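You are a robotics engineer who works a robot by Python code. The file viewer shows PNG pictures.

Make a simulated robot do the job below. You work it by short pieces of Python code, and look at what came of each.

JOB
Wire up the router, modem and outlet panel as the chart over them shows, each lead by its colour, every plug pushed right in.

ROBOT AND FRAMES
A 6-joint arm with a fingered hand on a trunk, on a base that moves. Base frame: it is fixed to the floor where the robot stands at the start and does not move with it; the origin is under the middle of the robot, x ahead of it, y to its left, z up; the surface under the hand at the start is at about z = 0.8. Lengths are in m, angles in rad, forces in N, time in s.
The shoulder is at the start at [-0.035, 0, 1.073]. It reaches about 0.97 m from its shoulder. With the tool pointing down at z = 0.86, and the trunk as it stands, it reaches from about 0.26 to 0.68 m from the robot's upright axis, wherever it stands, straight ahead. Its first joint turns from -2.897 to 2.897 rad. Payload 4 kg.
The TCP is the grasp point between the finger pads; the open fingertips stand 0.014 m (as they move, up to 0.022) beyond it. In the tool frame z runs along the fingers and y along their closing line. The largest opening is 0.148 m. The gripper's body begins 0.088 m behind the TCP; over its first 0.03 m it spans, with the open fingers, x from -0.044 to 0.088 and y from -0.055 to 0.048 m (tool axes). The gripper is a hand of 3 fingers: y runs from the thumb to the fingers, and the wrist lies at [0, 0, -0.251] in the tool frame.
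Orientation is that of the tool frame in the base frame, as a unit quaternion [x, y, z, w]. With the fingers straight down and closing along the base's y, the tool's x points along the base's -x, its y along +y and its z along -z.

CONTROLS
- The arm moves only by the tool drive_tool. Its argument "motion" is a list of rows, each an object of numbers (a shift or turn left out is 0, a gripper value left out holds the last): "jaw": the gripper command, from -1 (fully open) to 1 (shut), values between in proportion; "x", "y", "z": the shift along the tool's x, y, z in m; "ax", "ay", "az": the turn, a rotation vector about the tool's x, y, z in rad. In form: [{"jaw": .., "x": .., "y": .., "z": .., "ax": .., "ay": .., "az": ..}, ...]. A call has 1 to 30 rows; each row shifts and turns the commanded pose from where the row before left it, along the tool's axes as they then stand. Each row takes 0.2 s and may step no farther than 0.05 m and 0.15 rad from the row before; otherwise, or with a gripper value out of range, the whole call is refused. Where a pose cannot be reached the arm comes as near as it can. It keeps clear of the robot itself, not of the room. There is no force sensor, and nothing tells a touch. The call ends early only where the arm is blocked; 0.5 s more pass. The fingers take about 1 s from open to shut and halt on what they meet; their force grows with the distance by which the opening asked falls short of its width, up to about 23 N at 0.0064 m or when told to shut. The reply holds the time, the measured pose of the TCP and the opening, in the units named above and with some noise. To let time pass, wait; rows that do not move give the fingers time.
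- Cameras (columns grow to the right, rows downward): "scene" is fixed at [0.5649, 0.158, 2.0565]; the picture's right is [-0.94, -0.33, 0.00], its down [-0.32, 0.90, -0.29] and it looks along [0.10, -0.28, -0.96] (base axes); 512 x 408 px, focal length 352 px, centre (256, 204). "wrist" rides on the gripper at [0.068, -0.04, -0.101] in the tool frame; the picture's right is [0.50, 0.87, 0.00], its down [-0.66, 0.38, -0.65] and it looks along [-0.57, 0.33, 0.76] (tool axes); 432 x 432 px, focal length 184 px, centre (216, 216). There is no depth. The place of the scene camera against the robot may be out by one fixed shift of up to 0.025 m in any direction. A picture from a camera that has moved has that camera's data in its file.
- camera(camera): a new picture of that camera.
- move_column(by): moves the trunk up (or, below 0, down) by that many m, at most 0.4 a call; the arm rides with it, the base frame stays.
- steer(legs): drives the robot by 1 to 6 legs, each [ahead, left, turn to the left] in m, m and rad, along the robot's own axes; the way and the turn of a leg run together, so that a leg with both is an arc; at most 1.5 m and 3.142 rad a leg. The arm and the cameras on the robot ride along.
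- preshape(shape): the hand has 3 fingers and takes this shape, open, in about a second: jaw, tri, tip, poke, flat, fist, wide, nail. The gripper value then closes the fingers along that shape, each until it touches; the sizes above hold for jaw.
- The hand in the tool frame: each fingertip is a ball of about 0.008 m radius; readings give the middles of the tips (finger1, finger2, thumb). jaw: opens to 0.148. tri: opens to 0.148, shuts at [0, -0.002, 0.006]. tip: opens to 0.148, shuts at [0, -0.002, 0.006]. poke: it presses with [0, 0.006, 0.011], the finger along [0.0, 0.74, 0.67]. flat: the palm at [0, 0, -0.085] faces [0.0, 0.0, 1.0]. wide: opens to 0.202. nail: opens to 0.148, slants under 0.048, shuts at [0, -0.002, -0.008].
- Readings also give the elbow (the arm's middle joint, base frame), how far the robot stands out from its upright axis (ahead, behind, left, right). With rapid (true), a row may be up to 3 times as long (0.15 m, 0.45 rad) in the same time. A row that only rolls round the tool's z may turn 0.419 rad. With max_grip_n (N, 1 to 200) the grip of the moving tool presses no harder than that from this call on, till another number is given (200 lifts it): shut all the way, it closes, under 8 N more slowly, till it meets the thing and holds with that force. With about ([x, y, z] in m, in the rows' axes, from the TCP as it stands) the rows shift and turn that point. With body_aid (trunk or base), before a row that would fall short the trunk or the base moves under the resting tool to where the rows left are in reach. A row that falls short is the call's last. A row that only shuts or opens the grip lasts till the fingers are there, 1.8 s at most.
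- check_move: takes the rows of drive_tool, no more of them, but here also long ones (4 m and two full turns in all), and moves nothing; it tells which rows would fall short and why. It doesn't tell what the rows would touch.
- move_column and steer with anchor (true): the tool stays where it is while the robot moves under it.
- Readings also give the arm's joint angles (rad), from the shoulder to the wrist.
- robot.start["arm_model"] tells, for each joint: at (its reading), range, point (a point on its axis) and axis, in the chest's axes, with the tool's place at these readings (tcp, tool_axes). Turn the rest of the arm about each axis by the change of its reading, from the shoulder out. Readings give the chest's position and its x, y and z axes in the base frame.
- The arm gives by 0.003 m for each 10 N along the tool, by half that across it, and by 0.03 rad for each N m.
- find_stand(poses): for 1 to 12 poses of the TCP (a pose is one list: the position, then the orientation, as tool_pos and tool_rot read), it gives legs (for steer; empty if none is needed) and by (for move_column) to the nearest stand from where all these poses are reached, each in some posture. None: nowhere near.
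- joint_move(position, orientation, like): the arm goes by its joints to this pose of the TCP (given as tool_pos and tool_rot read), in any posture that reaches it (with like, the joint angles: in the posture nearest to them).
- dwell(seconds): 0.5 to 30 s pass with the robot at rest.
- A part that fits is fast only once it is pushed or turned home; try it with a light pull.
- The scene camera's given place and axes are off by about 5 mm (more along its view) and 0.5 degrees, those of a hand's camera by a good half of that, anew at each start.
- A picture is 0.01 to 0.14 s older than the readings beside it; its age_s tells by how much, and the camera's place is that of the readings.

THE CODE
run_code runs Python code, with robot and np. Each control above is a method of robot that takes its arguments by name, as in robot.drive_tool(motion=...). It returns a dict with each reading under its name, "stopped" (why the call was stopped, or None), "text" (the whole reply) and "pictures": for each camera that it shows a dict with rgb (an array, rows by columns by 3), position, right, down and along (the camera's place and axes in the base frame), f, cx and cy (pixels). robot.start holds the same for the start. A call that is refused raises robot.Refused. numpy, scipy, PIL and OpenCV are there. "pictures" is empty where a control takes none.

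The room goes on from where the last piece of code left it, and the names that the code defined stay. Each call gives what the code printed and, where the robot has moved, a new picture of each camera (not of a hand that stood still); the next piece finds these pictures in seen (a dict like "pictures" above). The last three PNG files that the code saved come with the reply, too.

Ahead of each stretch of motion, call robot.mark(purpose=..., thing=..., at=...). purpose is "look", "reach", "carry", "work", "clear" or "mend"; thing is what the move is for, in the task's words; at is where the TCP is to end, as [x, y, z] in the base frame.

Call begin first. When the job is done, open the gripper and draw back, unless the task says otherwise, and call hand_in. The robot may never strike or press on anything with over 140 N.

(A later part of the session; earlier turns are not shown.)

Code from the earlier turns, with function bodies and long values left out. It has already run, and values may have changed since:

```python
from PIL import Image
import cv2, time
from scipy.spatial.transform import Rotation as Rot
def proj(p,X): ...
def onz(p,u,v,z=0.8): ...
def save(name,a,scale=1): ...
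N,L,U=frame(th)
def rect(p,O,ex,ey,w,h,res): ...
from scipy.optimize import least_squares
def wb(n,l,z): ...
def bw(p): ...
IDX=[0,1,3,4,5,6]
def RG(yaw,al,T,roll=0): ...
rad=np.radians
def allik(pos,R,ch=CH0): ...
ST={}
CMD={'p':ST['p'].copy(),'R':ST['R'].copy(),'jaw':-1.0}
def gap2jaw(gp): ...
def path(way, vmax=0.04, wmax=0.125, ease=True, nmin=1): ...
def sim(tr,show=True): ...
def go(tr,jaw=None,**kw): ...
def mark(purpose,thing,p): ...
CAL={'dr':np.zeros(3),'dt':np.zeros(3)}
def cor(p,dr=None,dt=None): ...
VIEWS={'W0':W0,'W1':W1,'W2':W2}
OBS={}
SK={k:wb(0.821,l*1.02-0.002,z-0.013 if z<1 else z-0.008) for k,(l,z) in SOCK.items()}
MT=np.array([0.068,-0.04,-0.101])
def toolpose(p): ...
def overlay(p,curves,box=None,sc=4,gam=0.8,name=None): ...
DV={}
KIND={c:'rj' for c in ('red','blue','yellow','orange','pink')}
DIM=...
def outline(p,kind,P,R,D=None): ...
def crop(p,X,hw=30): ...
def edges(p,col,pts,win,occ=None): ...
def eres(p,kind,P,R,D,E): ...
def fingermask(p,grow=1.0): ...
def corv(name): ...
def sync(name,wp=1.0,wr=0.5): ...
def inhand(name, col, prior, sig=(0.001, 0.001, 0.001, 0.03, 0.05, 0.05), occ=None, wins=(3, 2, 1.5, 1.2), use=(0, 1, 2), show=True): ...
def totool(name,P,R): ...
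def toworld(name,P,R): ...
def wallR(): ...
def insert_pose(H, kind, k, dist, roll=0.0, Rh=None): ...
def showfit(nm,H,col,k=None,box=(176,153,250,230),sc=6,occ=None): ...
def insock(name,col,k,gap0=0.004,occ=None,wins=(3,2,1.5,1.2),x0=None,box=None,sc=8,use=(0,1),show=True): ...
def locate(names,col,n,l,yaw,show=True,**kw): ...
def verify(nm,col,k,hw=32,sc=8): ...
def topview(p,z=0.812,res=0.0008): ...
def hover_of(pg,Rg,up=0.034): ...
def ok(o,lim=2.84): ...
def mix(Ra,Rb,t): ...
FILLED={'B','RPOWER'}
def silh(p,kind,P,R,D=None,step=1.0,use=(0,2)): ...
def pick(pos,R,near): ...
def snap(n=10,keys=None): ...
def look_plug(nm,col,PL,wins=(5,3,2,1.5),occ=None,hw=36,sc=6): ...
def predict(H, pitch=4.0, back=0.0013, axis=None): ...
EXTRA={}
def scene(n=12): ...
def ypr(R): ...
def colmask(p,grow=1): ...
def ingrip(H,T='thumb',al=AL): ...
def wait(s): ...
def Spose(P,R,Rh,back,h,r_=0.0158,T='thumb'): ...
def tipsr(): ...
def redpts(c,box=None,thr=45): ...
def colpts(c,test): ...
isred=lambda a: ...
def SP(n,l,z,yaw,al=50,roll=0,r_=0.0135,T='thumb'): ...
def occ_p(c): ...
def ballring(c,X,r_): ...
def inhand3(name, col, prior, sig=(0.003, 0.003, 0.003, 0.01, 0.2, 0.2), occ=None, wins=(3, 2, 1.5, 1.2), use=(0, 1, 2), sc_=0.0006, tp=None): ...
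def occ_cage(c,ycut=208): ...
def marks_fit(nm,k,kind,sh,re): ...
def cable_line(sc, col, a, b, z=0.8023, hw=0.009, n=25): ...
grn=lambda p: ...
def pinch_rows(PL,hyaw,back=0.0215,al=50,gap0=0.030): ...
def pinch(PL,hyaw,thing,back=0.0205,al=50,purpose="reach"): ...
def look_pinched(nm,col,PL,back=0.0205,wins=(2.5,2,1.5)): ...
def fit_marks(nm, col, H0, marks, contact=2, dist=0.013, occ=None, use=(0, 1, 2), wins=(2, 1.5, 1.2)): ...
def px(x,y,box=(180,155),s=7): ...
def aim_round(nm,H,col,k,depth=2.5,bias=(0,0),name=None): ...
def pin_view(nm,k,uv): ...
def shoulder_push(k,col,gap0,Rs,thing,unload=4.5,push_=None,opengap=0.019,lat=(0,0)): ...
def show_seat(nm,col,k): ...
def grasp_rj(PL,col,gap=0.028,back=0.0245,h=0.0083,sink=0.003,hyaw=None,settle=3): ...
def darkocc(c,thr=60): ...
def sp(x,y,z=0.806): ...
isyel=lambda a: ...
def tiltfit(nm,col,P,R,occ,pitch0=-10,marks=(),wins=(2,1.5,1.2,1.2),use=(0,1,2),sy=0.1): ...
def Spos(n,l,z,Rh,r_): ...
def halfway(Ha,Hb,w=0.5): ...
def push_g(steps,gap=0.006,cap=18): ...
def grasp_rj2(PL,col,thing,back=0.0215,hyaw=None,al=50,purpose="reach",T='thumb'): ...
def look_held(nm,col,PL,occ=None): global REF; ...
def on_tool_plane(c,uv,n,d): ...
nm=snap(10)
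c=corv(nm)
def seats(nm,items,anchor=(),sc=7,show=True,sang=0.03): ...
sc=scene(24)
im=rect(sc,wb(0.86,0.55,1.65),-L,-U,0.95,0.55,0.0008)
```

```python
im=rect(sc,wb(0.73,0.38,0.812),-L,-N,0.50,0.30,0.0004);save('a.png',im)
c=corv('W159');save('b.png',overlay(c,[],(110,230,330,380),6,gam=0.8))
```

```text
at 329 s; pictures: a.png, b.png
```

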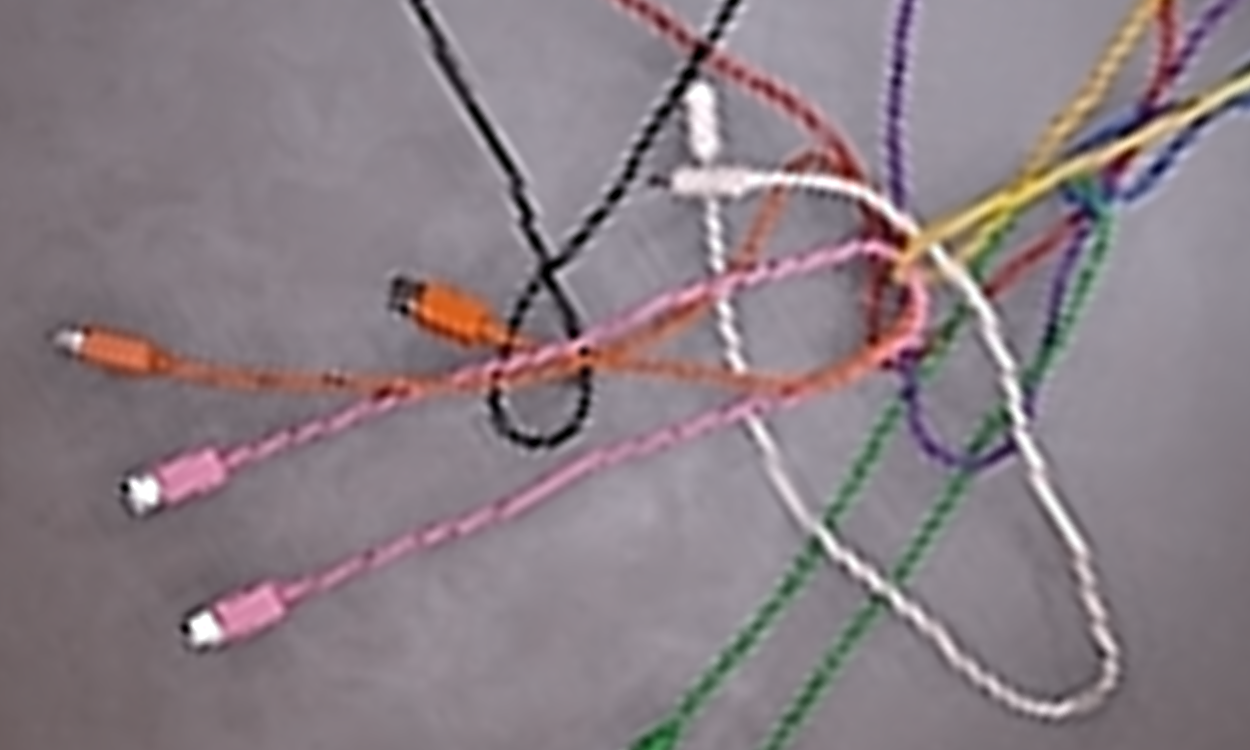

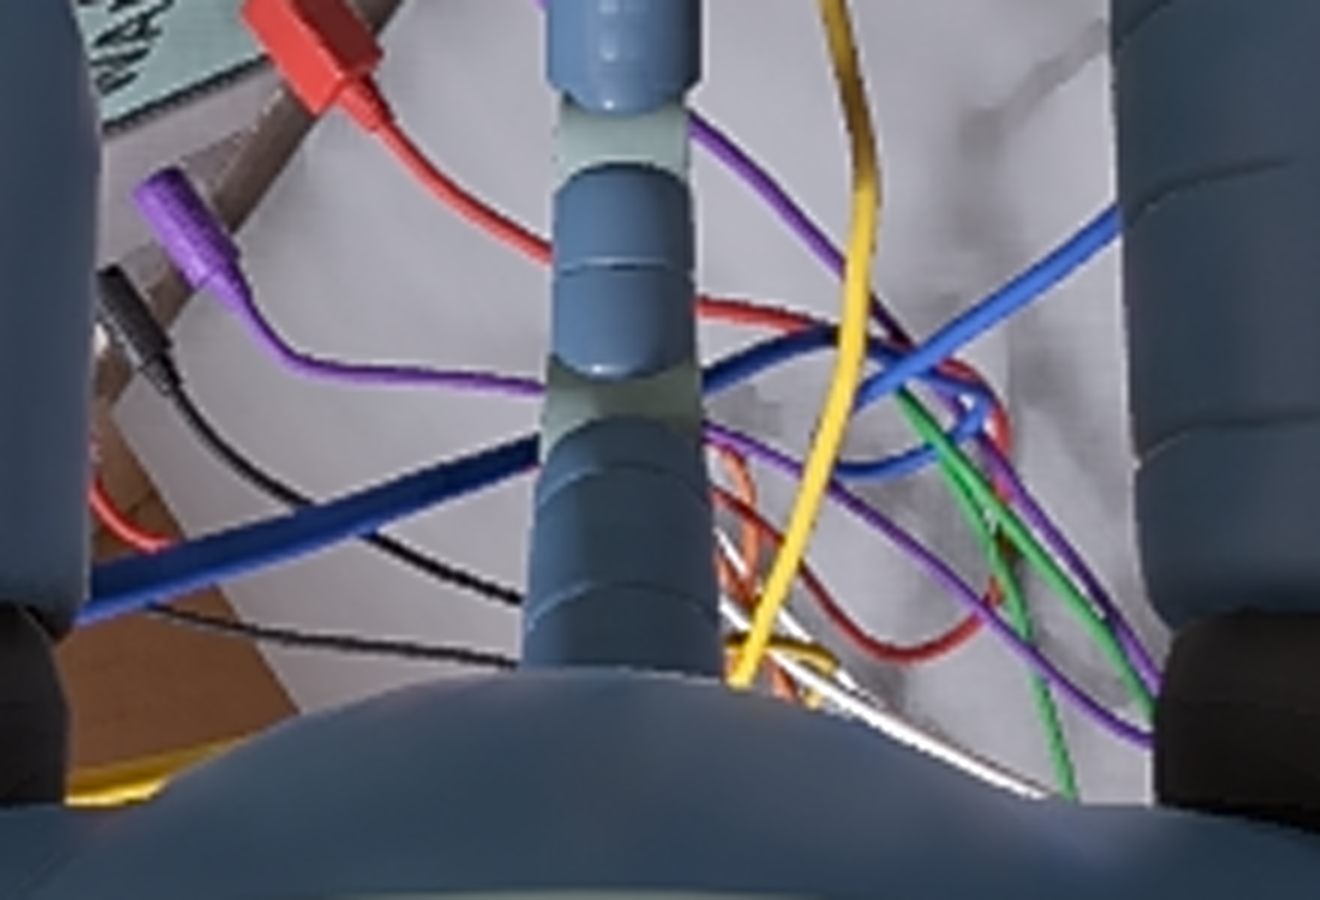

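```python
print(ypr(CMD['R']),bw(CMD['R'][:,2]))
R1=RG(rad(8),rad(50),'thumb',rad(0));R2=RG(rad(25),rad(55),'thumb',0)
tr=path([(wb(0.69,-0.175,0.985),mix(CMD['R'],R1,0.6)),(wb(0.575,-0.075,0.965),R2)])
o=sim(tr)
```

```text
[ -86.4    0.2 -140.1] [ 0.6401  0.0368 -0.7674]
[[ 0.46  0.54  1.54 -2.09 -0.46 -1.36  0.    0.74 -0.17  0.97  0.58 -0.18  1.16]
 [ 0.51  0.46  1.68 -1.87 -0.49 -1.63  0.    0.71 -0.17  0.98  0.54 -0.19  1.16]
 [ 0.56  0.41  1.79 -1.7  -0.55 -1.86  0.    0.68 -0.17  0.98  0.5  -0.2   1.16]
 [ 0.61  0.38  1.88 -1.62 -0.65 -2.04  0.    0.65 -0.17  0.98  0.47 -0.21  1.15]
 [ 0.64  0.35  1.98 -1.55 -0.74 -2.2   0.    0.63 -0.14  0.98  0.44 -0.2   1.14]
 [ 0.64  0.32  2.1  -1.48 -0.82 -2.36  0.    0.6  -0.11  0.98  0.41 -0.19  1.13]
 [ 0.63  0.3   2.18 -1.43 -0.87 -2.47  0.    0.58 -0.09  0.97  0.4  -0.17  1.12]
 [ 0.62  0.3   2.21 -1.41 -0.88 -2.52  0.    0.58 -0.08  0.96  0.39 -0.16  1.11]]
at 329 s; pictures: none, as the robot has not moved
```

```python
def vcam(p,R):
    return dict(position=p+R@np.array([0.068,-0.04,-0.101]),right=R@np.array([0.5,0.866,0]),down=R@np.array([-0.657,0.379,-0.651]),along=R@np.array([-0.564,0.326,0.759]),f=184.,cx=216.,cy=216.)
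KP=dict(yl=wb(0.63,0.02,0.85),wA=wb(0.66,0.10,0.81),wB=wb(0.69,0.10,0.81),curl=wb(0.66,-0.05,0.87),o2=wb(0.605,0.2,0.81),o1=wb(0.59,0.335,0.81),bend=wb(0.445,-0.04,0.80))
for n,l,z,yaw,al in [(0.575,-0.075,0.965,25,40),(0.56,-0.02,0.96,35,35),(0.55,0.03,0.95,45,35),(0.56,0.06,0.96,50,35),(0.54,0.0,0.95,35,40)]:
    R=RG(rad(yaw),rad(al),'thumb');c=vcam(wb(n,l,z),R);print((n,l,z,yaw,al),bw(c['position']),{k:proj(c,v).round().astype(int).tolist() for k,v in KP.items()},pick(wb(n,l,z),R,ST['q'])[IDX].round(2))
for yaw in (60,80,100):
    p,R=SP(0.59,0.32,0.82,yaw);print(yaw,[q[IDX].round(2) for q in allik(p,R,ST['ch'])])
```

```text
(0.575, -0.075, 0.965, 25, 40) [ 0.5727 -0.1511  1.0681] {'yl': [198, 177], 'wA': [177, 179], 'wB': [171, 164], 'curl': [218, 130], 'o2': [160, 220], 'o1': [135, 239], 'bend': [292, 269]} [ 0.54  0.23  2.11 -1.82 -0.66 -2.05]
(0.56, -0.02, 0.96, 35, 35) [ 0.5784 -0.0901  1.0657] {'yl': [218, 134], 'wA': [184, 136], 'wB': [178, 117], 'curl': [261, 69], 'o2': [156, 184], 'o1': [123, 204], 'bend': [306, 249]} [ 0.43  0.19  2.12 -2.01 -0.65 -1.95]
(0.55, 0.03, 0.95, 45, 35) [ 0.5803 -0.0359  1.0557] {'yl': [264, 101], 'wA': [212, 100], 'wB': [208, 74], 'curl': [357, 12], 'o2': [167, 154], 'o1': [123, 171], 'bend': [330, 252]} [ 0.35  0.2   2.15 -2.02 -0.68 -2.05]
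(0.56, 0.06, 0.96, 50, 35) [ 0.5959 -0.003   1.0657] {'yl': [305, 108], 'wA': [242, 98], 'wB': [241, 70], 'curl': [430, 27], 'o2': [186, 149], 'o1': [135, 162], 'bend': [347, 263]} [ 0.29  0.2   2.1  -2.08 -0.7  -1.99]
(0.54, 0.0, 0.95, 35, 40) [ 0.5509 -0.0754  1.0531] {'yl': [231, 114], 'wA': [196, 123], 'wB': [190, 103], 'curl': [284, 30], 'o2': [165, 175], 'o1': [131, 197], 'bend': [326, 249]} [ 0.44  0.18  2.26 -1.75 -0.67 -2.23]
60 [array([-0.21,  0.63,  2.04, -1.09, -0.66, -2.81]), array([-0.21,  0.63,  2.04,  2.06,  0.66,  0.34])]
80 [array([-0.14,  0.7 ,  1.83, -1.67, -0.8 , -2.55]), array([-0.14,  0.7 ,  1.83,  1.47,  0.8 ,  0.6 ])]
100 [array([-0.12,  0.81,  1.56, -2.07, -1.03, -2.41]), array([-0.12,  0.81,  1.56,  1.07,  1.03,  0.73])]
at 329 s; pictures: none, as the robot has not moved
```

```python
R1=RG(rad(8),rad(39),'thumb');R2=RG(rad(38),rad(36),'thumb')
tr=path([(wb(0.68,-0.17,0.985),R1),(wb(0.59,-0.10,0.975),mix(R1,R2,0.5)),(wb(0.555,0.0,0.955),R2)])
if ok(sim(tr)):
    mark("reach","orange lead's first plug",wb(0.59,0.32,0.83));go(tr,max_grip_n=200)
    nm=snap(12,keys=[]);print(nm);c=corv(nm);save('a.png',overlay(c,[],(110,20,370,220),5,gam=0.8))
```

```text
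[[ 0.45  0.54  1.52 -2.18 -0.48 -1.27  0.    0.74 -0.17  0.97  0.58 -0.18  1.16]
 [ 0.5   0.46  1.63 -2.13 -0.52 -1.39  0.    0.71 -0.17  0.98  0.55 -0.19  1.17]
 [ 0.54  0.4   1.72 -2.08 -0.55 -1.5   0.    0.68 -0.17  0.98  0.52 -0.19  1.18]
 [ 0.56  0.35  1.81 -2.03 -0.6  -1.65  0.    0.64 -0.16  0.98  0.49 -0.19  1.18]
 [ 0.57  0.29  1.93 -1.99 -0.63 -1.78  0.    0.61 -0.13  0.98  0.47 -0.18  1.18]
 [ 0.55  0.25  2.01 -1.97 -0.65 -1.87  0.    0.59 -0.1   0.98  0.45 -0.16  1.17]
 [ 0.52  0.22  2.06 -1.97 -0.67 -1.93  0.    0.58 -0.07  0.97  0.44 -0.14  1.17]
 [ 0.47  0.2   2.11 -1.97 -0.67 -1.99  0.    0.57 -0.04  0.96  0.44 -0.12  1.16]
 [ 0.43  0.19  2.14 -1.96 -0.66 -2.02  0.    0.56 -0.01  0.96  0.44 -0.1   1.16]
 [ 0.41  0.19  2.16 -1.96 -0.66 -2.03  0.    0.56  0.    0.96  0.44 -0.09  1.16]]
t 331.1 at [0.5529 0.0021 0.9573] err mm [-2.1112  2.0851  2.3   ] rot err deg [-0.07 -0.32 -0.19] gap 0.0295 q [ 0.401  0.178  2.164 -1.957 -0.651 -2.03 ]
W160 sockets ['PHONE']
W160
at 331 s; pictures: scene, wrist, a.png
```

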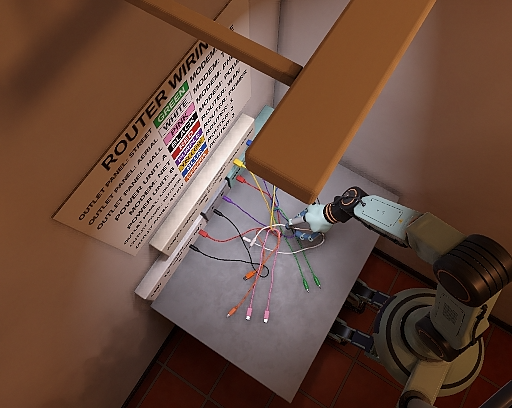

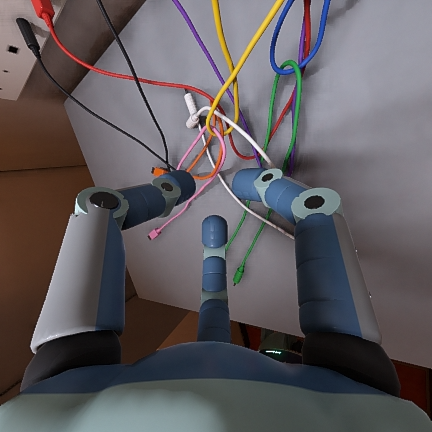

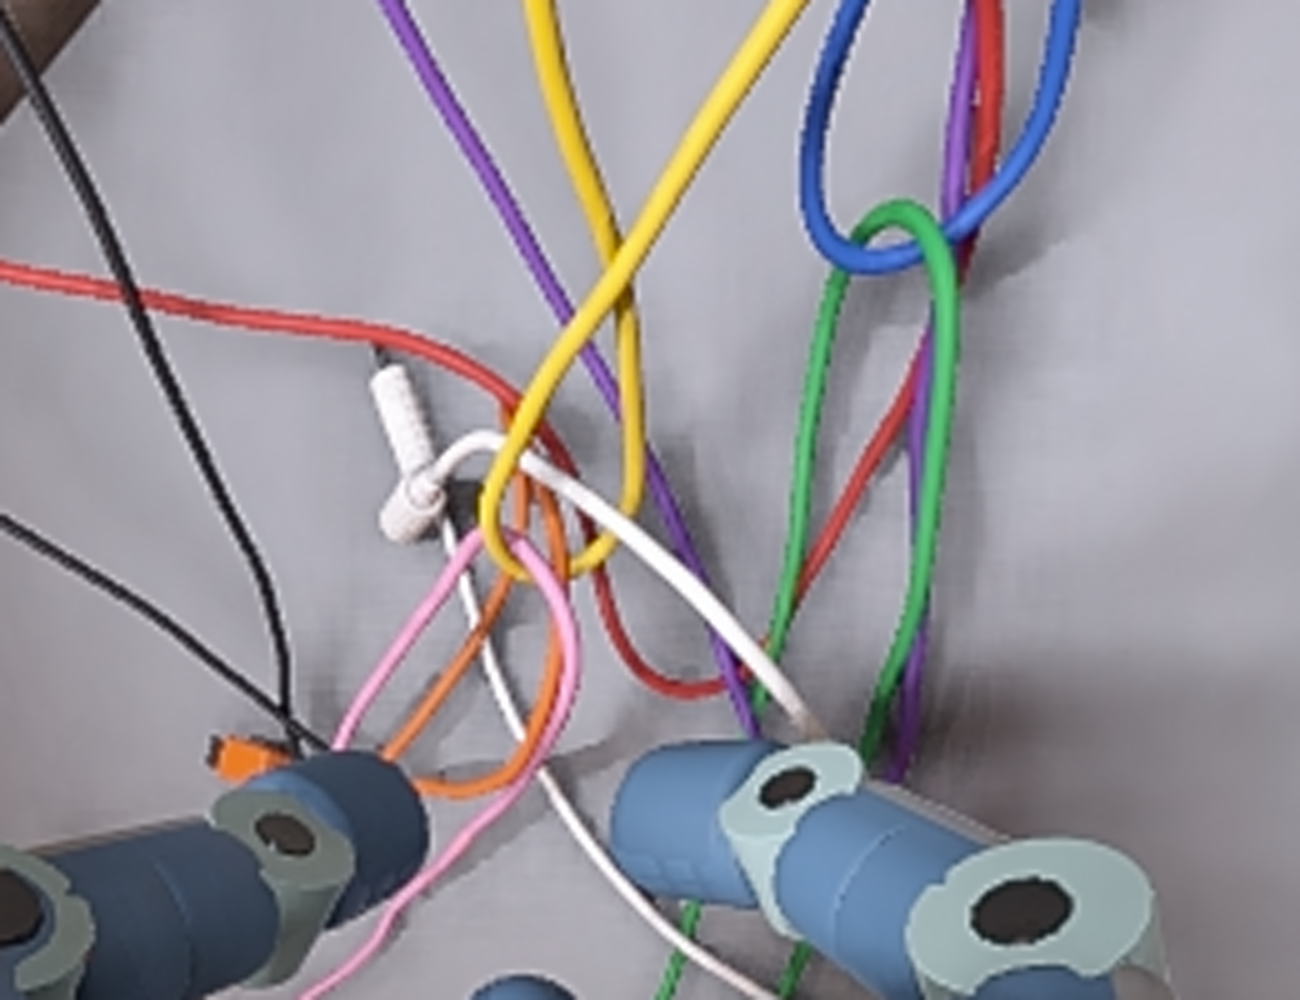

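```python
R2=RG(rad(68),rad(45),'thumb');p2=wb(0.56,0.165,0.895)
c=vcam(p2,R2);print({k:proj(c,v).round().astype(int).tolist() for k,v in KP.items()})
tr=path([(wb(0.555,0.085,0.935),mix(CMD['R'],R2,0.5)),(p2,R2)])
if ok(sim(tr)):
    go(tr)
    nm=snap(12,keys=[]);print(nm);c=corv(nm);save('a.png',overlay(c,[],(130,60,330,220),6,gam=0.8))
```

```text
{'yl': [672, 174], 'wA': [408, 90], 'wB': [441, 30], 'curl': [-715598, 23819], 'o2': [251, 142], 'o1': [168, 132], 'bend': [451, 424]}
[[ 0.38  0.2   2.16 -1.93 -0.68 -2.09  0.    0.55  0.02  0.95  0.44 -0.08  1.15]
 [ 0.32  0.23  2.16 -1.89 -0.71 -2.19  0.    0.55  0.06  0.94  0.45 -0.06  1.14]
 [ 0.26  0.28  2.15 -1.85 -0.74 -2.29  0.    0.56  0.1   0.93  0.46 -0.04  1.12]
 [ 0.2   0.34  2.13 -1.82 -0.77 -2.39  0.    0.56  0.13  0.92  0.48 -0.02  1.1 ]
 [ 0.16  0.4   2.1  -1.8  -0.79 -2.45  0.    0.56  0.15  0.9   0.49 -0.01  1.08]
 [ 0.14  0.42  2.09 -1.79 -0.8  -2.48  0.    0.56  0.16  0.9   0.49  0.    1.07]]
t 332.6 at [0.5608 0.1669 0.8974] err mm [0.7912 1.9093 2.4   ] rot err deg [ 0.   -0.05 -0.26] gap 0.0295 q [ 0.138  0.412  2.086 -1.791 -0.801 -2.468]
W161 sockets []
W161
at 333 s; pictures: scene, wrist, a.png
```

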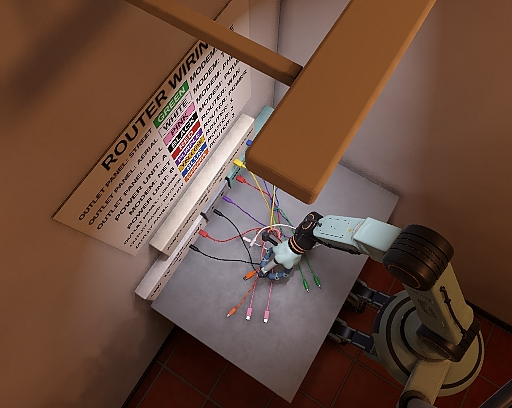

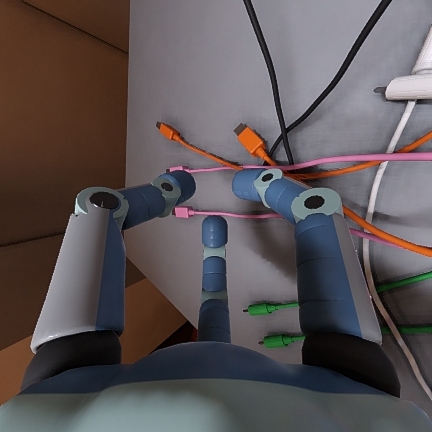

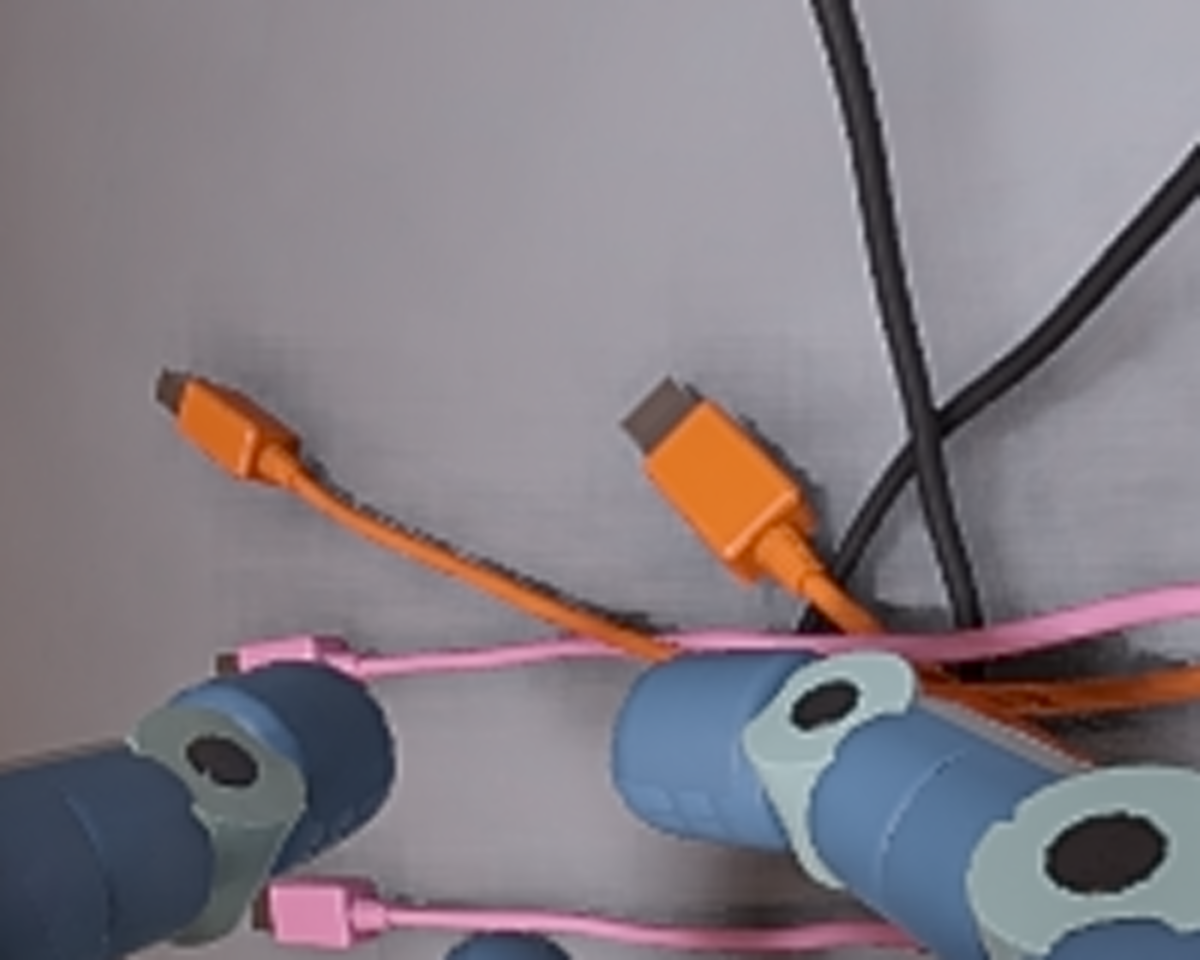

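```python
RJ0=dict(DIM['rj']);RJS=dict(RJ0,w=RJ0['h'],h=RJ0['w'],tw=RJ0['th'],th=RJ0['tw'])
c=corv('W161')
for uv in [(161,126),(243,133)]: print(bw(onz(c,uv,0.809)))
PO2=locate(['W161'],'orange',0.613,0.213,62);a2=np.array(Image.open('a.png'))
DIM['rj']=RJS
PO1=locate(['W161'],'orange',0.594,0.348,80);a1=np.array(Image.open('a.png'))
save('a.png',np.hstack([a1,a2]))
```

```text
Traceback (most recent call last):
  File "code301", line 3, in <module>
    for uv in [(161,126),(243,133)]: print(bw(onz(c,uv,0.809)))
                                              ~~~^^^^^^^^^^^^
  File "code2", line 21, in onz
    o,d=ray(p,u,v); return o+d*(z-o[2])/d[2]
        ~~~^^^^^^^
  File "code2", line 14, in ray
    d=np.array(p['along'])+np.array(p['right'])*(u-p['cx'])/p['f']+np.array(p['down'])*(v-p['cy'])/p['f']
                                                 ~^~~~~~~~
TypeError: unsupported operand type(s) for -: 'tuple' and 'float'
at 333 s; pictures: none, as the robot has not moved
```

```python
for uv in [(161,126),(243,133)]: print(bw(onz(c,*uv,0.809)))
PO2=locate(['W161'],'orange',0.613,0.213,62);a2=np.array(Image.open('a.png'))
DIM['rj']=RJS
PO1=locate(['W161'],'orange',0.594,0.348,80);a1=np.array(Image.open('a.png'))
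save('a.png',np.hstack([a1,a2]))
```

```text
[0.5943 0.3535 0.809 ]
[0.6109 0.2129 0.809 ]
orange front [0.6107 0.2126 0.8062] yaw 61.2 table 0.8 {} rms px 0.33 [122]
orange front [0.5926 0.3468 0.8076] yaw 76.6 table 0.8 {} rms px 0.23 [75]
at 333 s; pictures: a.png
```

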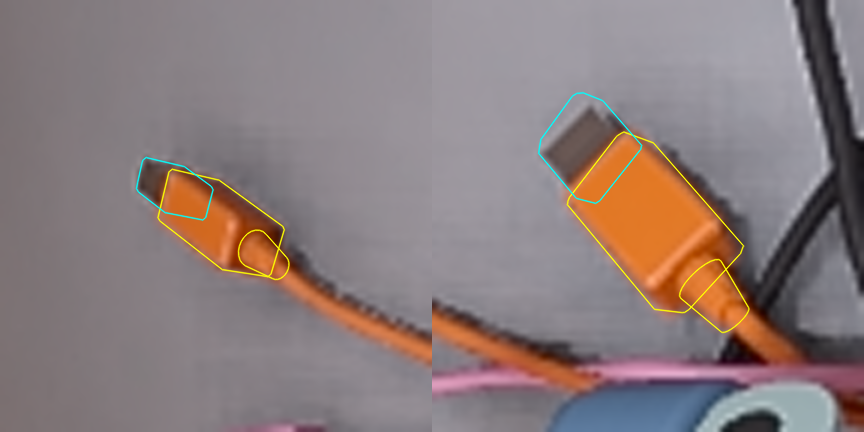

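```python
Rg=RG(rad(76.6),rad(50),'thumb');pg=Spose(*PO1,Rg,0.0215,0.0111,0.0135)
H0=(Rg.T@(PO1[0]-pg),Rg.T@PO1[1])
print([q[IDX].round(2) for q in allik(pg,Rg,ST['ch'])])
for k in ('STUDY','3'):
  for roll in (-90,90):
    for pit in (0,-6):
        H=predict(H0,-pit,0.002)
        p,R=insert_pose(H,'rj',k,0.015,rad(roll));print(k,roll,pit,bw(p),'wrist',bw(p-0.251*R[:,2]),'cam',bw(p+R@MT),[q[IDX].round(2) for q in allik(p,R,ST['ch'])])
print(robot.start['arm_model'])
```

```text
[array([-0.16,  0.71,  1.87, -1.55, -0.76, -2.61]), array([-0.16,  0.71,  1.87,  1.59,  0.76,  0.53])]
STUDY -90 0 [0.7672 0.038  1.0651] wrist [0.5736 0.1978 1.065 ] cam [0.7147 0.1331 1.1331] [array([-0.27,  0.6 ,  1.74, -2.11,  1.25, -2.14]), array([-0.27,  0.6 ,  1.74,  1.04, -1.25,  1.  ])]
STUDY -90 -6 [0.7663 0.0381 1.0651] wrist [0.5571 0.1768 1.065 ] cam [0.7041 0.1273 1.1331] [array([-0.24,  0.56,  1.82, -2.24,  1.2 , -2.06]), array([-0.24,  0.56,  1.82,  0.9 , -1.2 ,  1.09])]
STUDY 90 0 [0.7674 0.0132 1.0651] wrist [ 0.5765 -0.1497  1.0653] cam [ 0.7165 -0.0828  0.9972] [array([ 0.4 ,  0.65,  1.63, -1.16, -1.32, -0.9 ]), array([0.4 , 0.65, 1.63, 1.98, 1.32, 2.24])]
STUDY 90 -6 [0.7665 0.013  1.0651] wrist [ 0.5595 -0.129   1.0653] cam [ 0.7058 -0.0771  0.9972] [array([ 0.37,  0.61,  1.73, -1.04, -1.26, -0.98]), array([0.37, 0.61, 1.73, 2.1 , 1.26, 2.16])]
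3 -90 0 [ 0.7698 -0.2616  0.9249] wrist [ 0.5762 -0.1018  0.9248] cam [ 0.7173 -0.1664  0.9929] [array([ 0.3 ,  0.91,  1.61, -2.7 ,  1.14, -1.71]), array([ 0.3 ,  0.91,  1.61,  0.44, -1.14,  1.43])]
3 -90 -6 [ 0.7689 -0.2614  0.9249] wrist [ 0.5596 -0.1227  0.9248] cam [ 0.7067 -0.1723  0.9929] [array([ 0.35,  0.9 ,  1.65,  0.27, -1.14,  1.52])]
3 90 0 [ 0.77   -0.2863  0.9249] wrist [ 0.579  -0.4492  0.9251] cam [ 0.7191 -0.3823  0.8569] []
3 90 -6 [ 0.7691 -0.2865  0.9249] wrist [ 0.5621 -0.4286  0.9251] cam [ 0.7084 -0.3766  0.857 ] [array([ 0.76,  1.37,  0.61, -1.36, -1.44, -0.53]), array([0.76, 1.37, 0.61, 1.78, 1.44, 2.61])]
{'at': [0.33057, -0.15202, 0.0, 1.42401, 0.05533, 1.70868, -1.88932], 'range': [[-2.86234, 2.86234], [-1.46608, 2.05949], [0.0, 0.0], [0.03491, 2.56563], [-2.86234, 2.86234], [-2.00713, 2.00713], [-3.00197, 3.00197]], 'point': [[0.03, 0.0, -0.1675], [0.03, 0.0, 0.0], [0.0139, 0.0055, 0.111], [0.0119, 0.0062, 0.3758], [0.1013, -0.0245, 0.4447], [0.3137, -0.0974, 0.5139], [0.3255, -0.0974, 0.4449]], 'axis': [[0.0, 0.0, -1.0], [0.3246, 0.9459, 0.0], [0.0, 0.0, 0.0], [0.3246, 0.9459, 0.0], [0.9039, -0.3102, 0.2944], [0.3087, 0.9497, 0.0529], [0.1689, 0.0, -0.9856]], 'slides': [False, False, False, False, False, False, False], 'tcp': [0.3561, -0.0974, 0.2668], 'tool_axes': [[-0.9856, -0.0001, -0.1689], [-0.0001, 1.0, 0.0], [0.1689, 0.0, -0.9856]]}
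at 333 s; pictures: none, as the robot has not moved
```

```python
def grasp_rj3(PL,col,thing,back=0.0215,hyaw=None,al=50,purpose="reach",T='thumb',h=0.0102,r_=0.0162,g1=0.0173,g2=0.0082):
    yaw=ypr(PL[1])[0] if hyaw is None else hyaw
    Rh=RG(rad(yaw),rad(al),T);p1=Spose(*PL,Rh,back,h+0.0015,r_,T);p2=Spose(*PL,Rh,back,h,r_,T)
    d=CMD['p']-p1;dz=d[2];d[2]=0;comp=d/max(np.linalg.norm(d),0.004)*0.0008;p1=p1+comp;p2=p2+comp
    tr=([(p1+d*0.25+U*0.020,mix(CMD['R'],Rh,0.8))] if dz>0.032 else [])+[(p1+U*0.010,Rh),(p1+U*0.002,Rh)];n=len(tr)
    tr+=[(p1,Rh),(p2,Rh),(p2,Rh),(p2,Rh)]
    if not ok(sim(tr,False)): return False
    mark(purpose,thing,p2);go(tr,jaw=[None]*n+[gap2jaw(g1),None,gap2jaw(g2),None],max_grip_n=8);tipsr();return True
Rg=RG(rad(76.6),rad(50),'thumb');pg=Spose(*PO1,Rg,0.0215,0.0115,0.0162);ph=hover_of(pg,Rg,0.026)
sync('W161',1.0)
tr=path([(ph,Rg)])
if ok(sim(tr)):
    mark("reach","orange lead's first plug",pg);go(tr,jaw=gap2jaw(0.027))
    nm=snap(12,keys=[]);print(nm);PO1b=look_plug(nm,'orange',PO1);sync(nm,1.0)
```

```text
sync mm [ 0.438  -0.2105  1.8541] deg [ 0.01 -0.01 -0.29]
[[ 0.11  0.44  2.07 -1.77 -0.8  -2.49  0.    0.56  0.18  0.89  0.5   0.02  1.07]
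 [ 0.04  0.49  2.03 -1.72 -0.79 -2.5   0.    0.57  0.22  0.88  0.51  0.04  1.05]
 [-0.02  0.54  1.98 -1.69 -0.78 -2.51  0.    0.58  0.25  0.87  0.53  0.07  1.04]
 [-0.08  0.6   1.92 -1.66 -0.78 -2.52  0.    0.59  0.28  0.86  0.54  0.1   1.02]
 [-0.12  0.64  1.87 -1.64 -0.78 -2.52  0.    0.6   0.3   0.85  0.55  0.12  1.01]
 [-0.14  0.65  1.85 -1.64 -0.78 -2.51  0.    0.6   0.31  0.85  0.55  0.13  1.01]]
t 334.3 at [0.5977 0.3151 0.8481] err mm [0.0387 0.5175 0.6669] rot err deg [ 0.07 -0.2  -0.08] gap 0.0274 q [-0.14   0.651  1.855 -1.634 -0.775 -2.517]
W162 sockets []
W162
orange front [0.5928 0.3475 0.8076] yaw 75.9 table 0.8 {} rms px 0.23 [88]
sync mm [-0.4332 -0.1254  0.1081] deg [ 0.03 -0.2  -0.06]
at 334 s; pictures: scene, wrist, a.png
```

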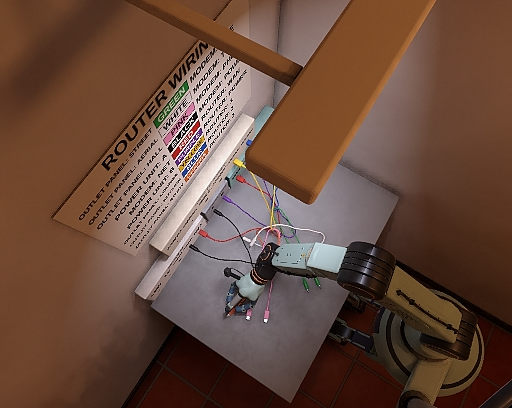

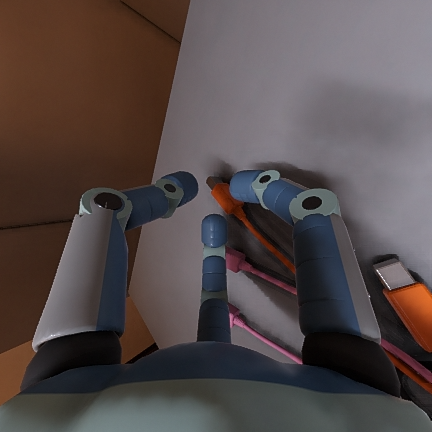

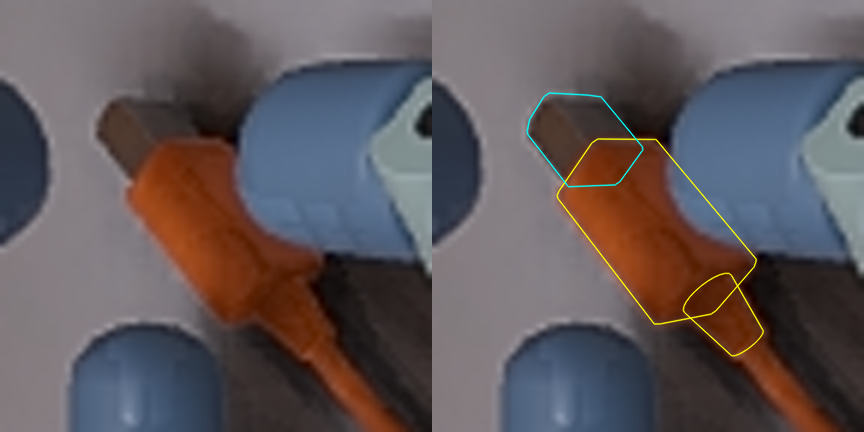

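```python
PO1=PO1b
grasp_rj3(PO1,'orange',"orange lead's first plug")
nm=snap(12,keys=[]);print(nm);look_held(nm,'orange',PO1)
```

```text
t 340.7 at [0.5888 0.3292 0.8206] err mm [0.4975 2.4672 0.4669] rot err deg [ 0.12 -0.22  0.1 ] gap 0.0172 q [-0.169  0.705  1.869 -1.529 -0.752 -2.616]
gap 0.0172 r [12.3 13.   9.5] z [4.5 4.2 2. ]
W163 sockets []
W163
orange front [0.5913 0.3504 0.8076] yaw 75.4 table 0.8 {} rms px 0.27 [89]
in hand: shift mm [-0.76 -1.1   1.36] roll,pitchdown,yaw deg [-0.9 -0.7  0.7] n 92 rms px 0.25
plug vs hand: yaw,pitch up,roll [-0.7 -0.2  0.2]  S in plug frame mm [-22.4  -2.6   3.1]  tips [[-20.2, -14.4, 7.7], [-20.1, 10.2, 8.5], [-13.9, -2.3, 19.2]]
plug vs hand: yaw,pitch up,roll [ 0.1  0.5 -0.7]  S in plug frame mm [-21.6  -1.5   1.8]  tips [[-19.5, -13.4, 6.2], [-19.1, 11.2, 7.3], [-13.0, -1.6, 17.7]]
at 346 s; pictures: scene, wrist, a.png
```

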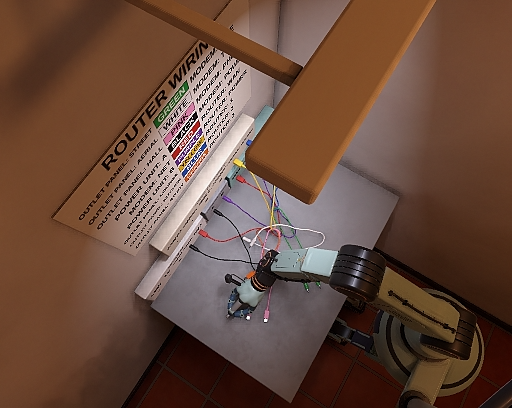

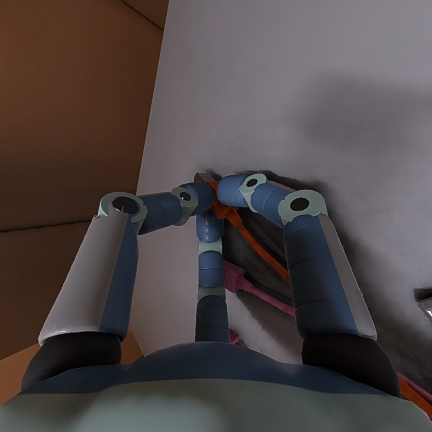

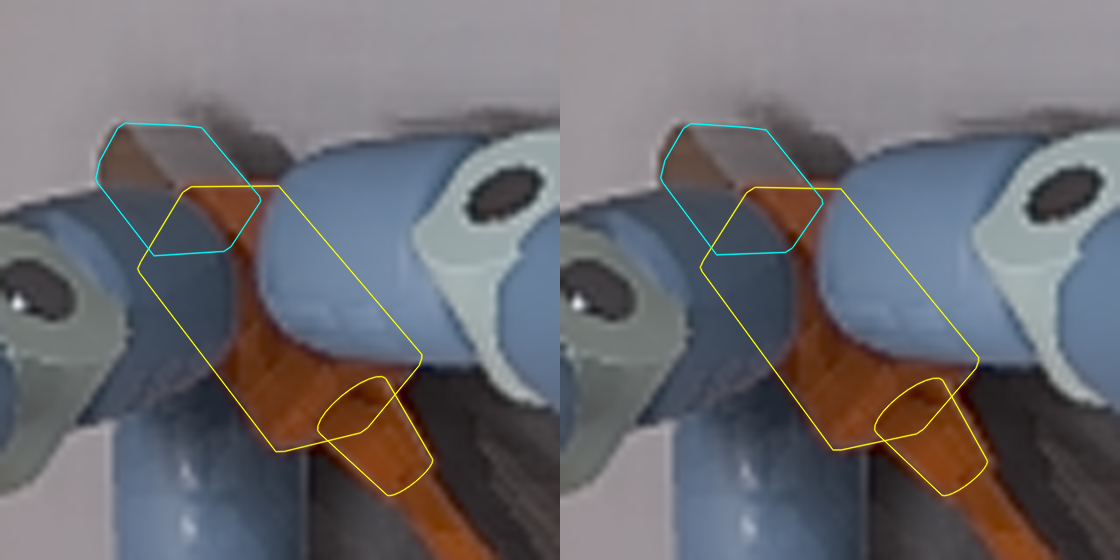

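```python
r=robot.camera(camera='wrist');print(r['text'][:900])
for v in ['W155','W156','W157','W163']: print(v,(np.array(VIEWS[v]['tips'])*1000).round(1).tolist(),bw(VIEWS[v]['meas'][0]),bw(toolpose(corv(v)['raw'])[0]))
print([ (k,(np.array(v['tips'])*1000).round(1).tolist()) for k,v in VIEWS.items() if k in ('W151','W152','W153','W154')])
```

```text
taken
W155 [[12.8, 5.5, 6.6], [-14.1, 3.7, 6.6], [-0.4, -8.1, 2.8]] [ 0.6439 -0.134   1.0944] [ 0.643  -0.1347  1.0951]
W156 [[14.2, 3.8, 6.5], [-12.6, 3.1, 6.9], [-0.1, -7.6, 3.0]] [ 0.7649 -0.1633  0.934 ] [ 0.7645 -0.164   0.9339]
W157 [[13.4, 4.3, 6.5], [-13.3, 4.5, 6.2], [-0.1, -7.6, 3.0]] [ 0.7831 -0.162   0.9383] [ 0.7833 -0.1634  0.938 ]
W163 [[11.8, 3.4, 4.5], [-12.8, 2.5, 4.2], [-0.1, -9.5, 2.0]] [0.5888 0.3292 0.8206] [0.5883 0.3289 0.8208]
[('W151', [[18.0, 11.1, 6.0], [-20.2, 10.4, 5.9], [0.2, -22.3, 5.6]]), ('W152', [[14.2, 7.5, 7.2], [-14.2, 6.6, 7.6], [0.1, -13.8, 6.9]]), ('W153', [[12.3, 3.9, 5.8], [-12.7, 4.2, 6.6], [0.5, -8.3, 3.8]]), ('W154', [[12.3, 3.9, 5.8], [-12.7, 4.2, 6.6], [0.4, -7.0, 3.4]])]
at 348 s; pictures: none, as the robot has not moved
```

```python
print({k:v for k,v in ST['r'].items() if k not in('pictures',)}['text'][:1500])
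wait(0.5)
nm=snap(12,keys=[]);c=corv(nm)
pt,Rt=toolpose(c['raw'])
im=overlay(c,[],(170,150,270,250),9,gam=0.55)
for t in ST['tips']:
    X=pt+Rt@t;uv=proj(c,X);rr=0.008*184/np.linalg.norm(X-c['position']);cv2.circle(im,tuple(((uv-(170,150))*9).astype(int)),int(rr*9),(255,0,0),1)
c2=corv('W152');pt,Rt=toolpose(c2['raw']);im2=overlay(c2,[],(170,150,270,250),9,gam=0.55)
for t in VIEWS['W152']['tips']:
    X=pt+Rt@t;uv=proj(c2,X);rr=0.008*184/np.linalg.norm(X-c2['position']);cv2.circle(im2,tuple(((uv-(170,150))*9).astype(int)),int(rr*9),(255,0,0),1)
save('a.png',np.hstack([im,im2]))
```

```text
time: 340.7
tool_pos: [0.6474, 0.1895, 0.8206]
tool_rot: [0.881, -0.21, 0.1, -0.412]
finger_gap: 0.0172
shape: jaw
fingertips: [[0.0118, 0.0034, 0.0045], [-0.0128, 0.0025, 0.0042], [-0.0001, -0.0095, 0.002]]
joint angles: [-0.169, 0.705, 0.0, 1.869, -1.529, -0.752, -2.616]
elbow: [0.3919, 0.0184, 1.2827]
joints allow a turn about the tool's z of: [5.585, -0.349]
trunk travel left (down, up): [-0.225, 0.092]
robot x, y, heading: [0.1123, 0.0327, -0.221]
stands out: [0.562, 0.302, 0.361, 0.26]
chest position: [0.0513, 0.0493, 1.0783]
chest axes: [[0.9614, -0.2175, -0.1686], [0.2206, 0.9754, 0.0], [0.1645, -0.0372, 0.9857]]
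gap 0.0172 [[11.8, 3.4, 4.5], [-12.8, 2.5, 4.2], [-0.1, -9.5, 2.0]] [0.5889 0.3293 0.8206]
W164 sockets []
at 357 s; pictures: scene, wrist, a.png
```

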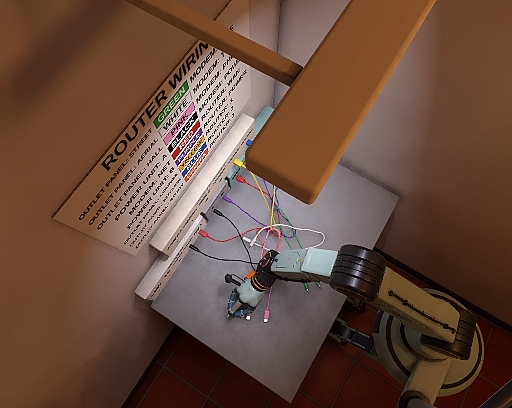

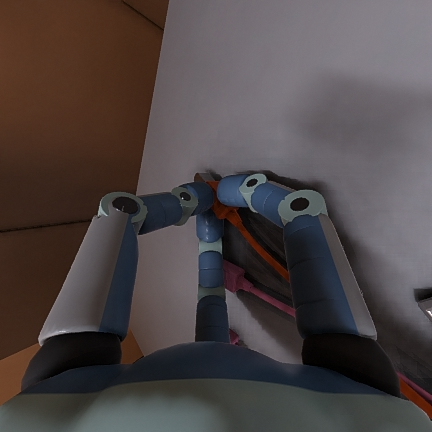

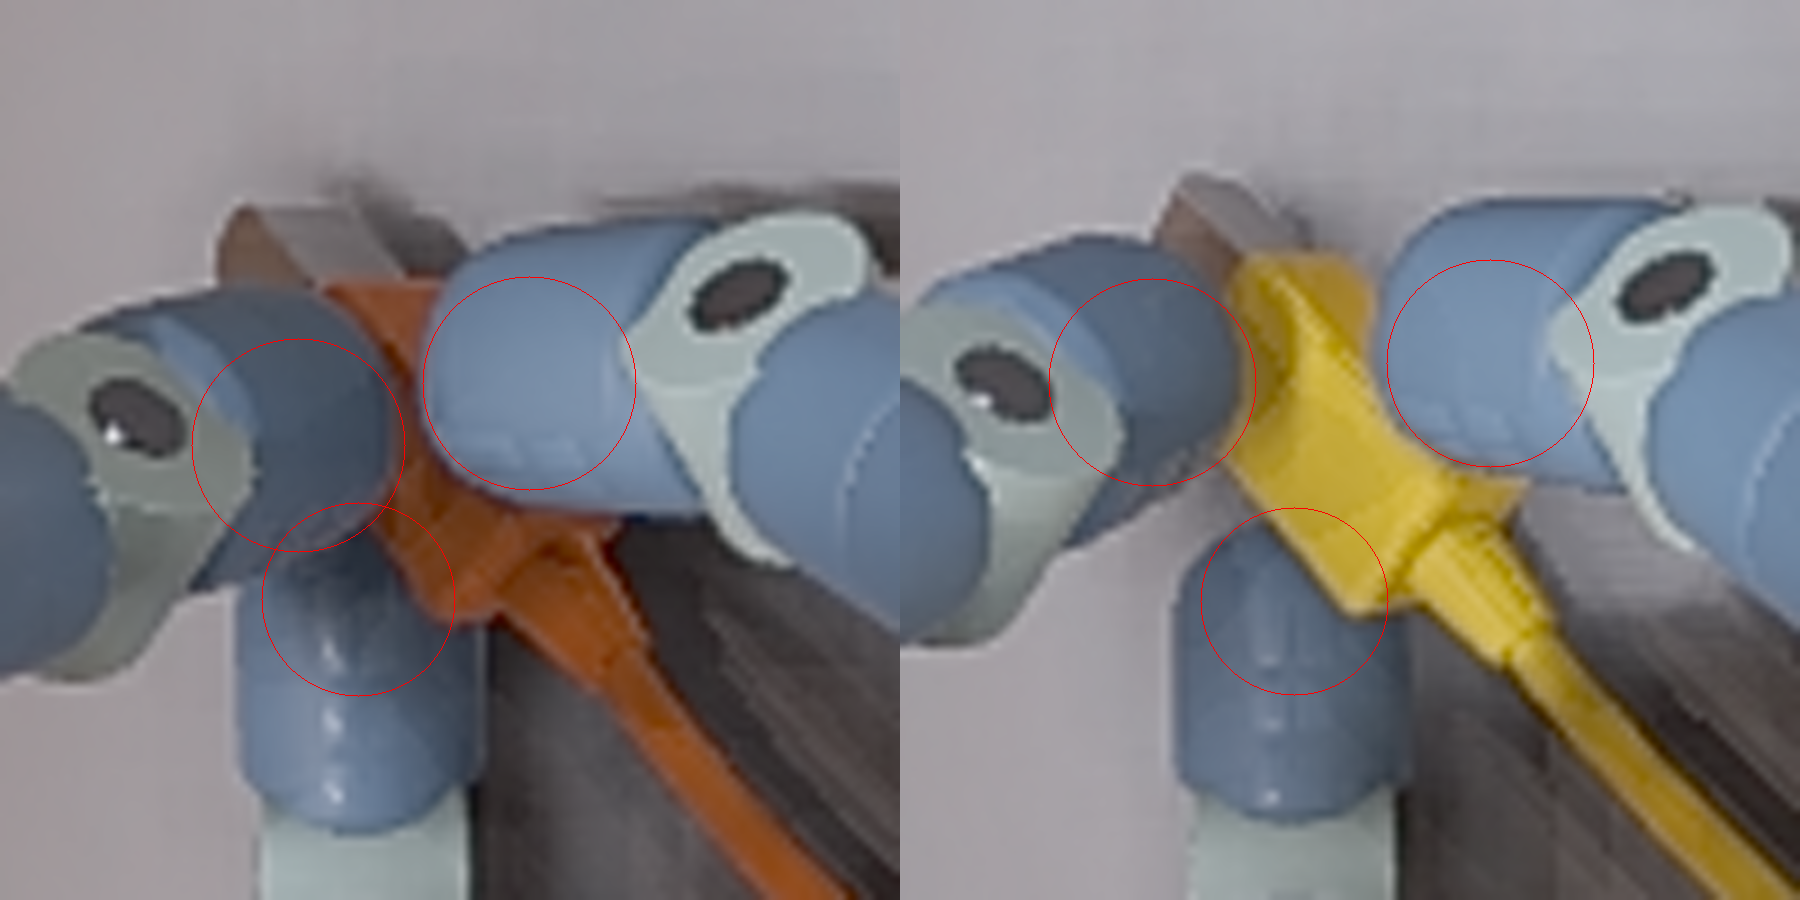

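```python
H0=totool(nm,*PO1)
for dz in (0,0.003):
    Hh=(H0[0]+H0[1][:,2]*dz,H0[1])
    Hf=inhand(nm,'orange',Hh,sig=(0.004,0.004,0.004,0.05,0.1,0.06),occ=colmask(c,1),wins=(3,2,1.5,1.2,1.2))
    P,R=toworld(nm,*Hf);print(bw(P),ypr(R));ingrip(Hf)
save('a.png',showfit(nm,Hf,'orange',None,(180,160,255,235),12,colmask(c,1)))
```

```text
in hand: shift mm [0.71 0.17 3.13] roll,pitchdown,yaw deg [-0.8  0.8  1. ] n 94 rms px 0.24
[0.5925 0.3483 0.8105] [76.9 -0.8 -0.8]
plug vs hand: yaw,pitch up,roll [ 0.8 -1.  -0.6]  S in plug frame mm [-20.7  -0.3  -0. ]  tips [[-18.9, -12.2, 4.4], [-18.2, 12.4, 5.6], [-12.5, -0.5, 16.2]]
in hand: shift mm [0.63 0.06 0.29] roll,pitchdown,yaw deg [-0.8  0.9  1.1] n 95 rms px 0.24
[0.5926 0.3483 0.8106] [77.  -0.9 -0.8]
plug vs hand: yaw,pitch up,roll [ 1.  -1.1 -0.6]  S in plug frame mm [-20.7  -0.2  -0.2]  tips [[-18.8, -12.1, 4.3], [-18.1, 12.5, 5.4], [-12.5, -0.5, 16.0]]
at 357 s; pictures: a.png
```

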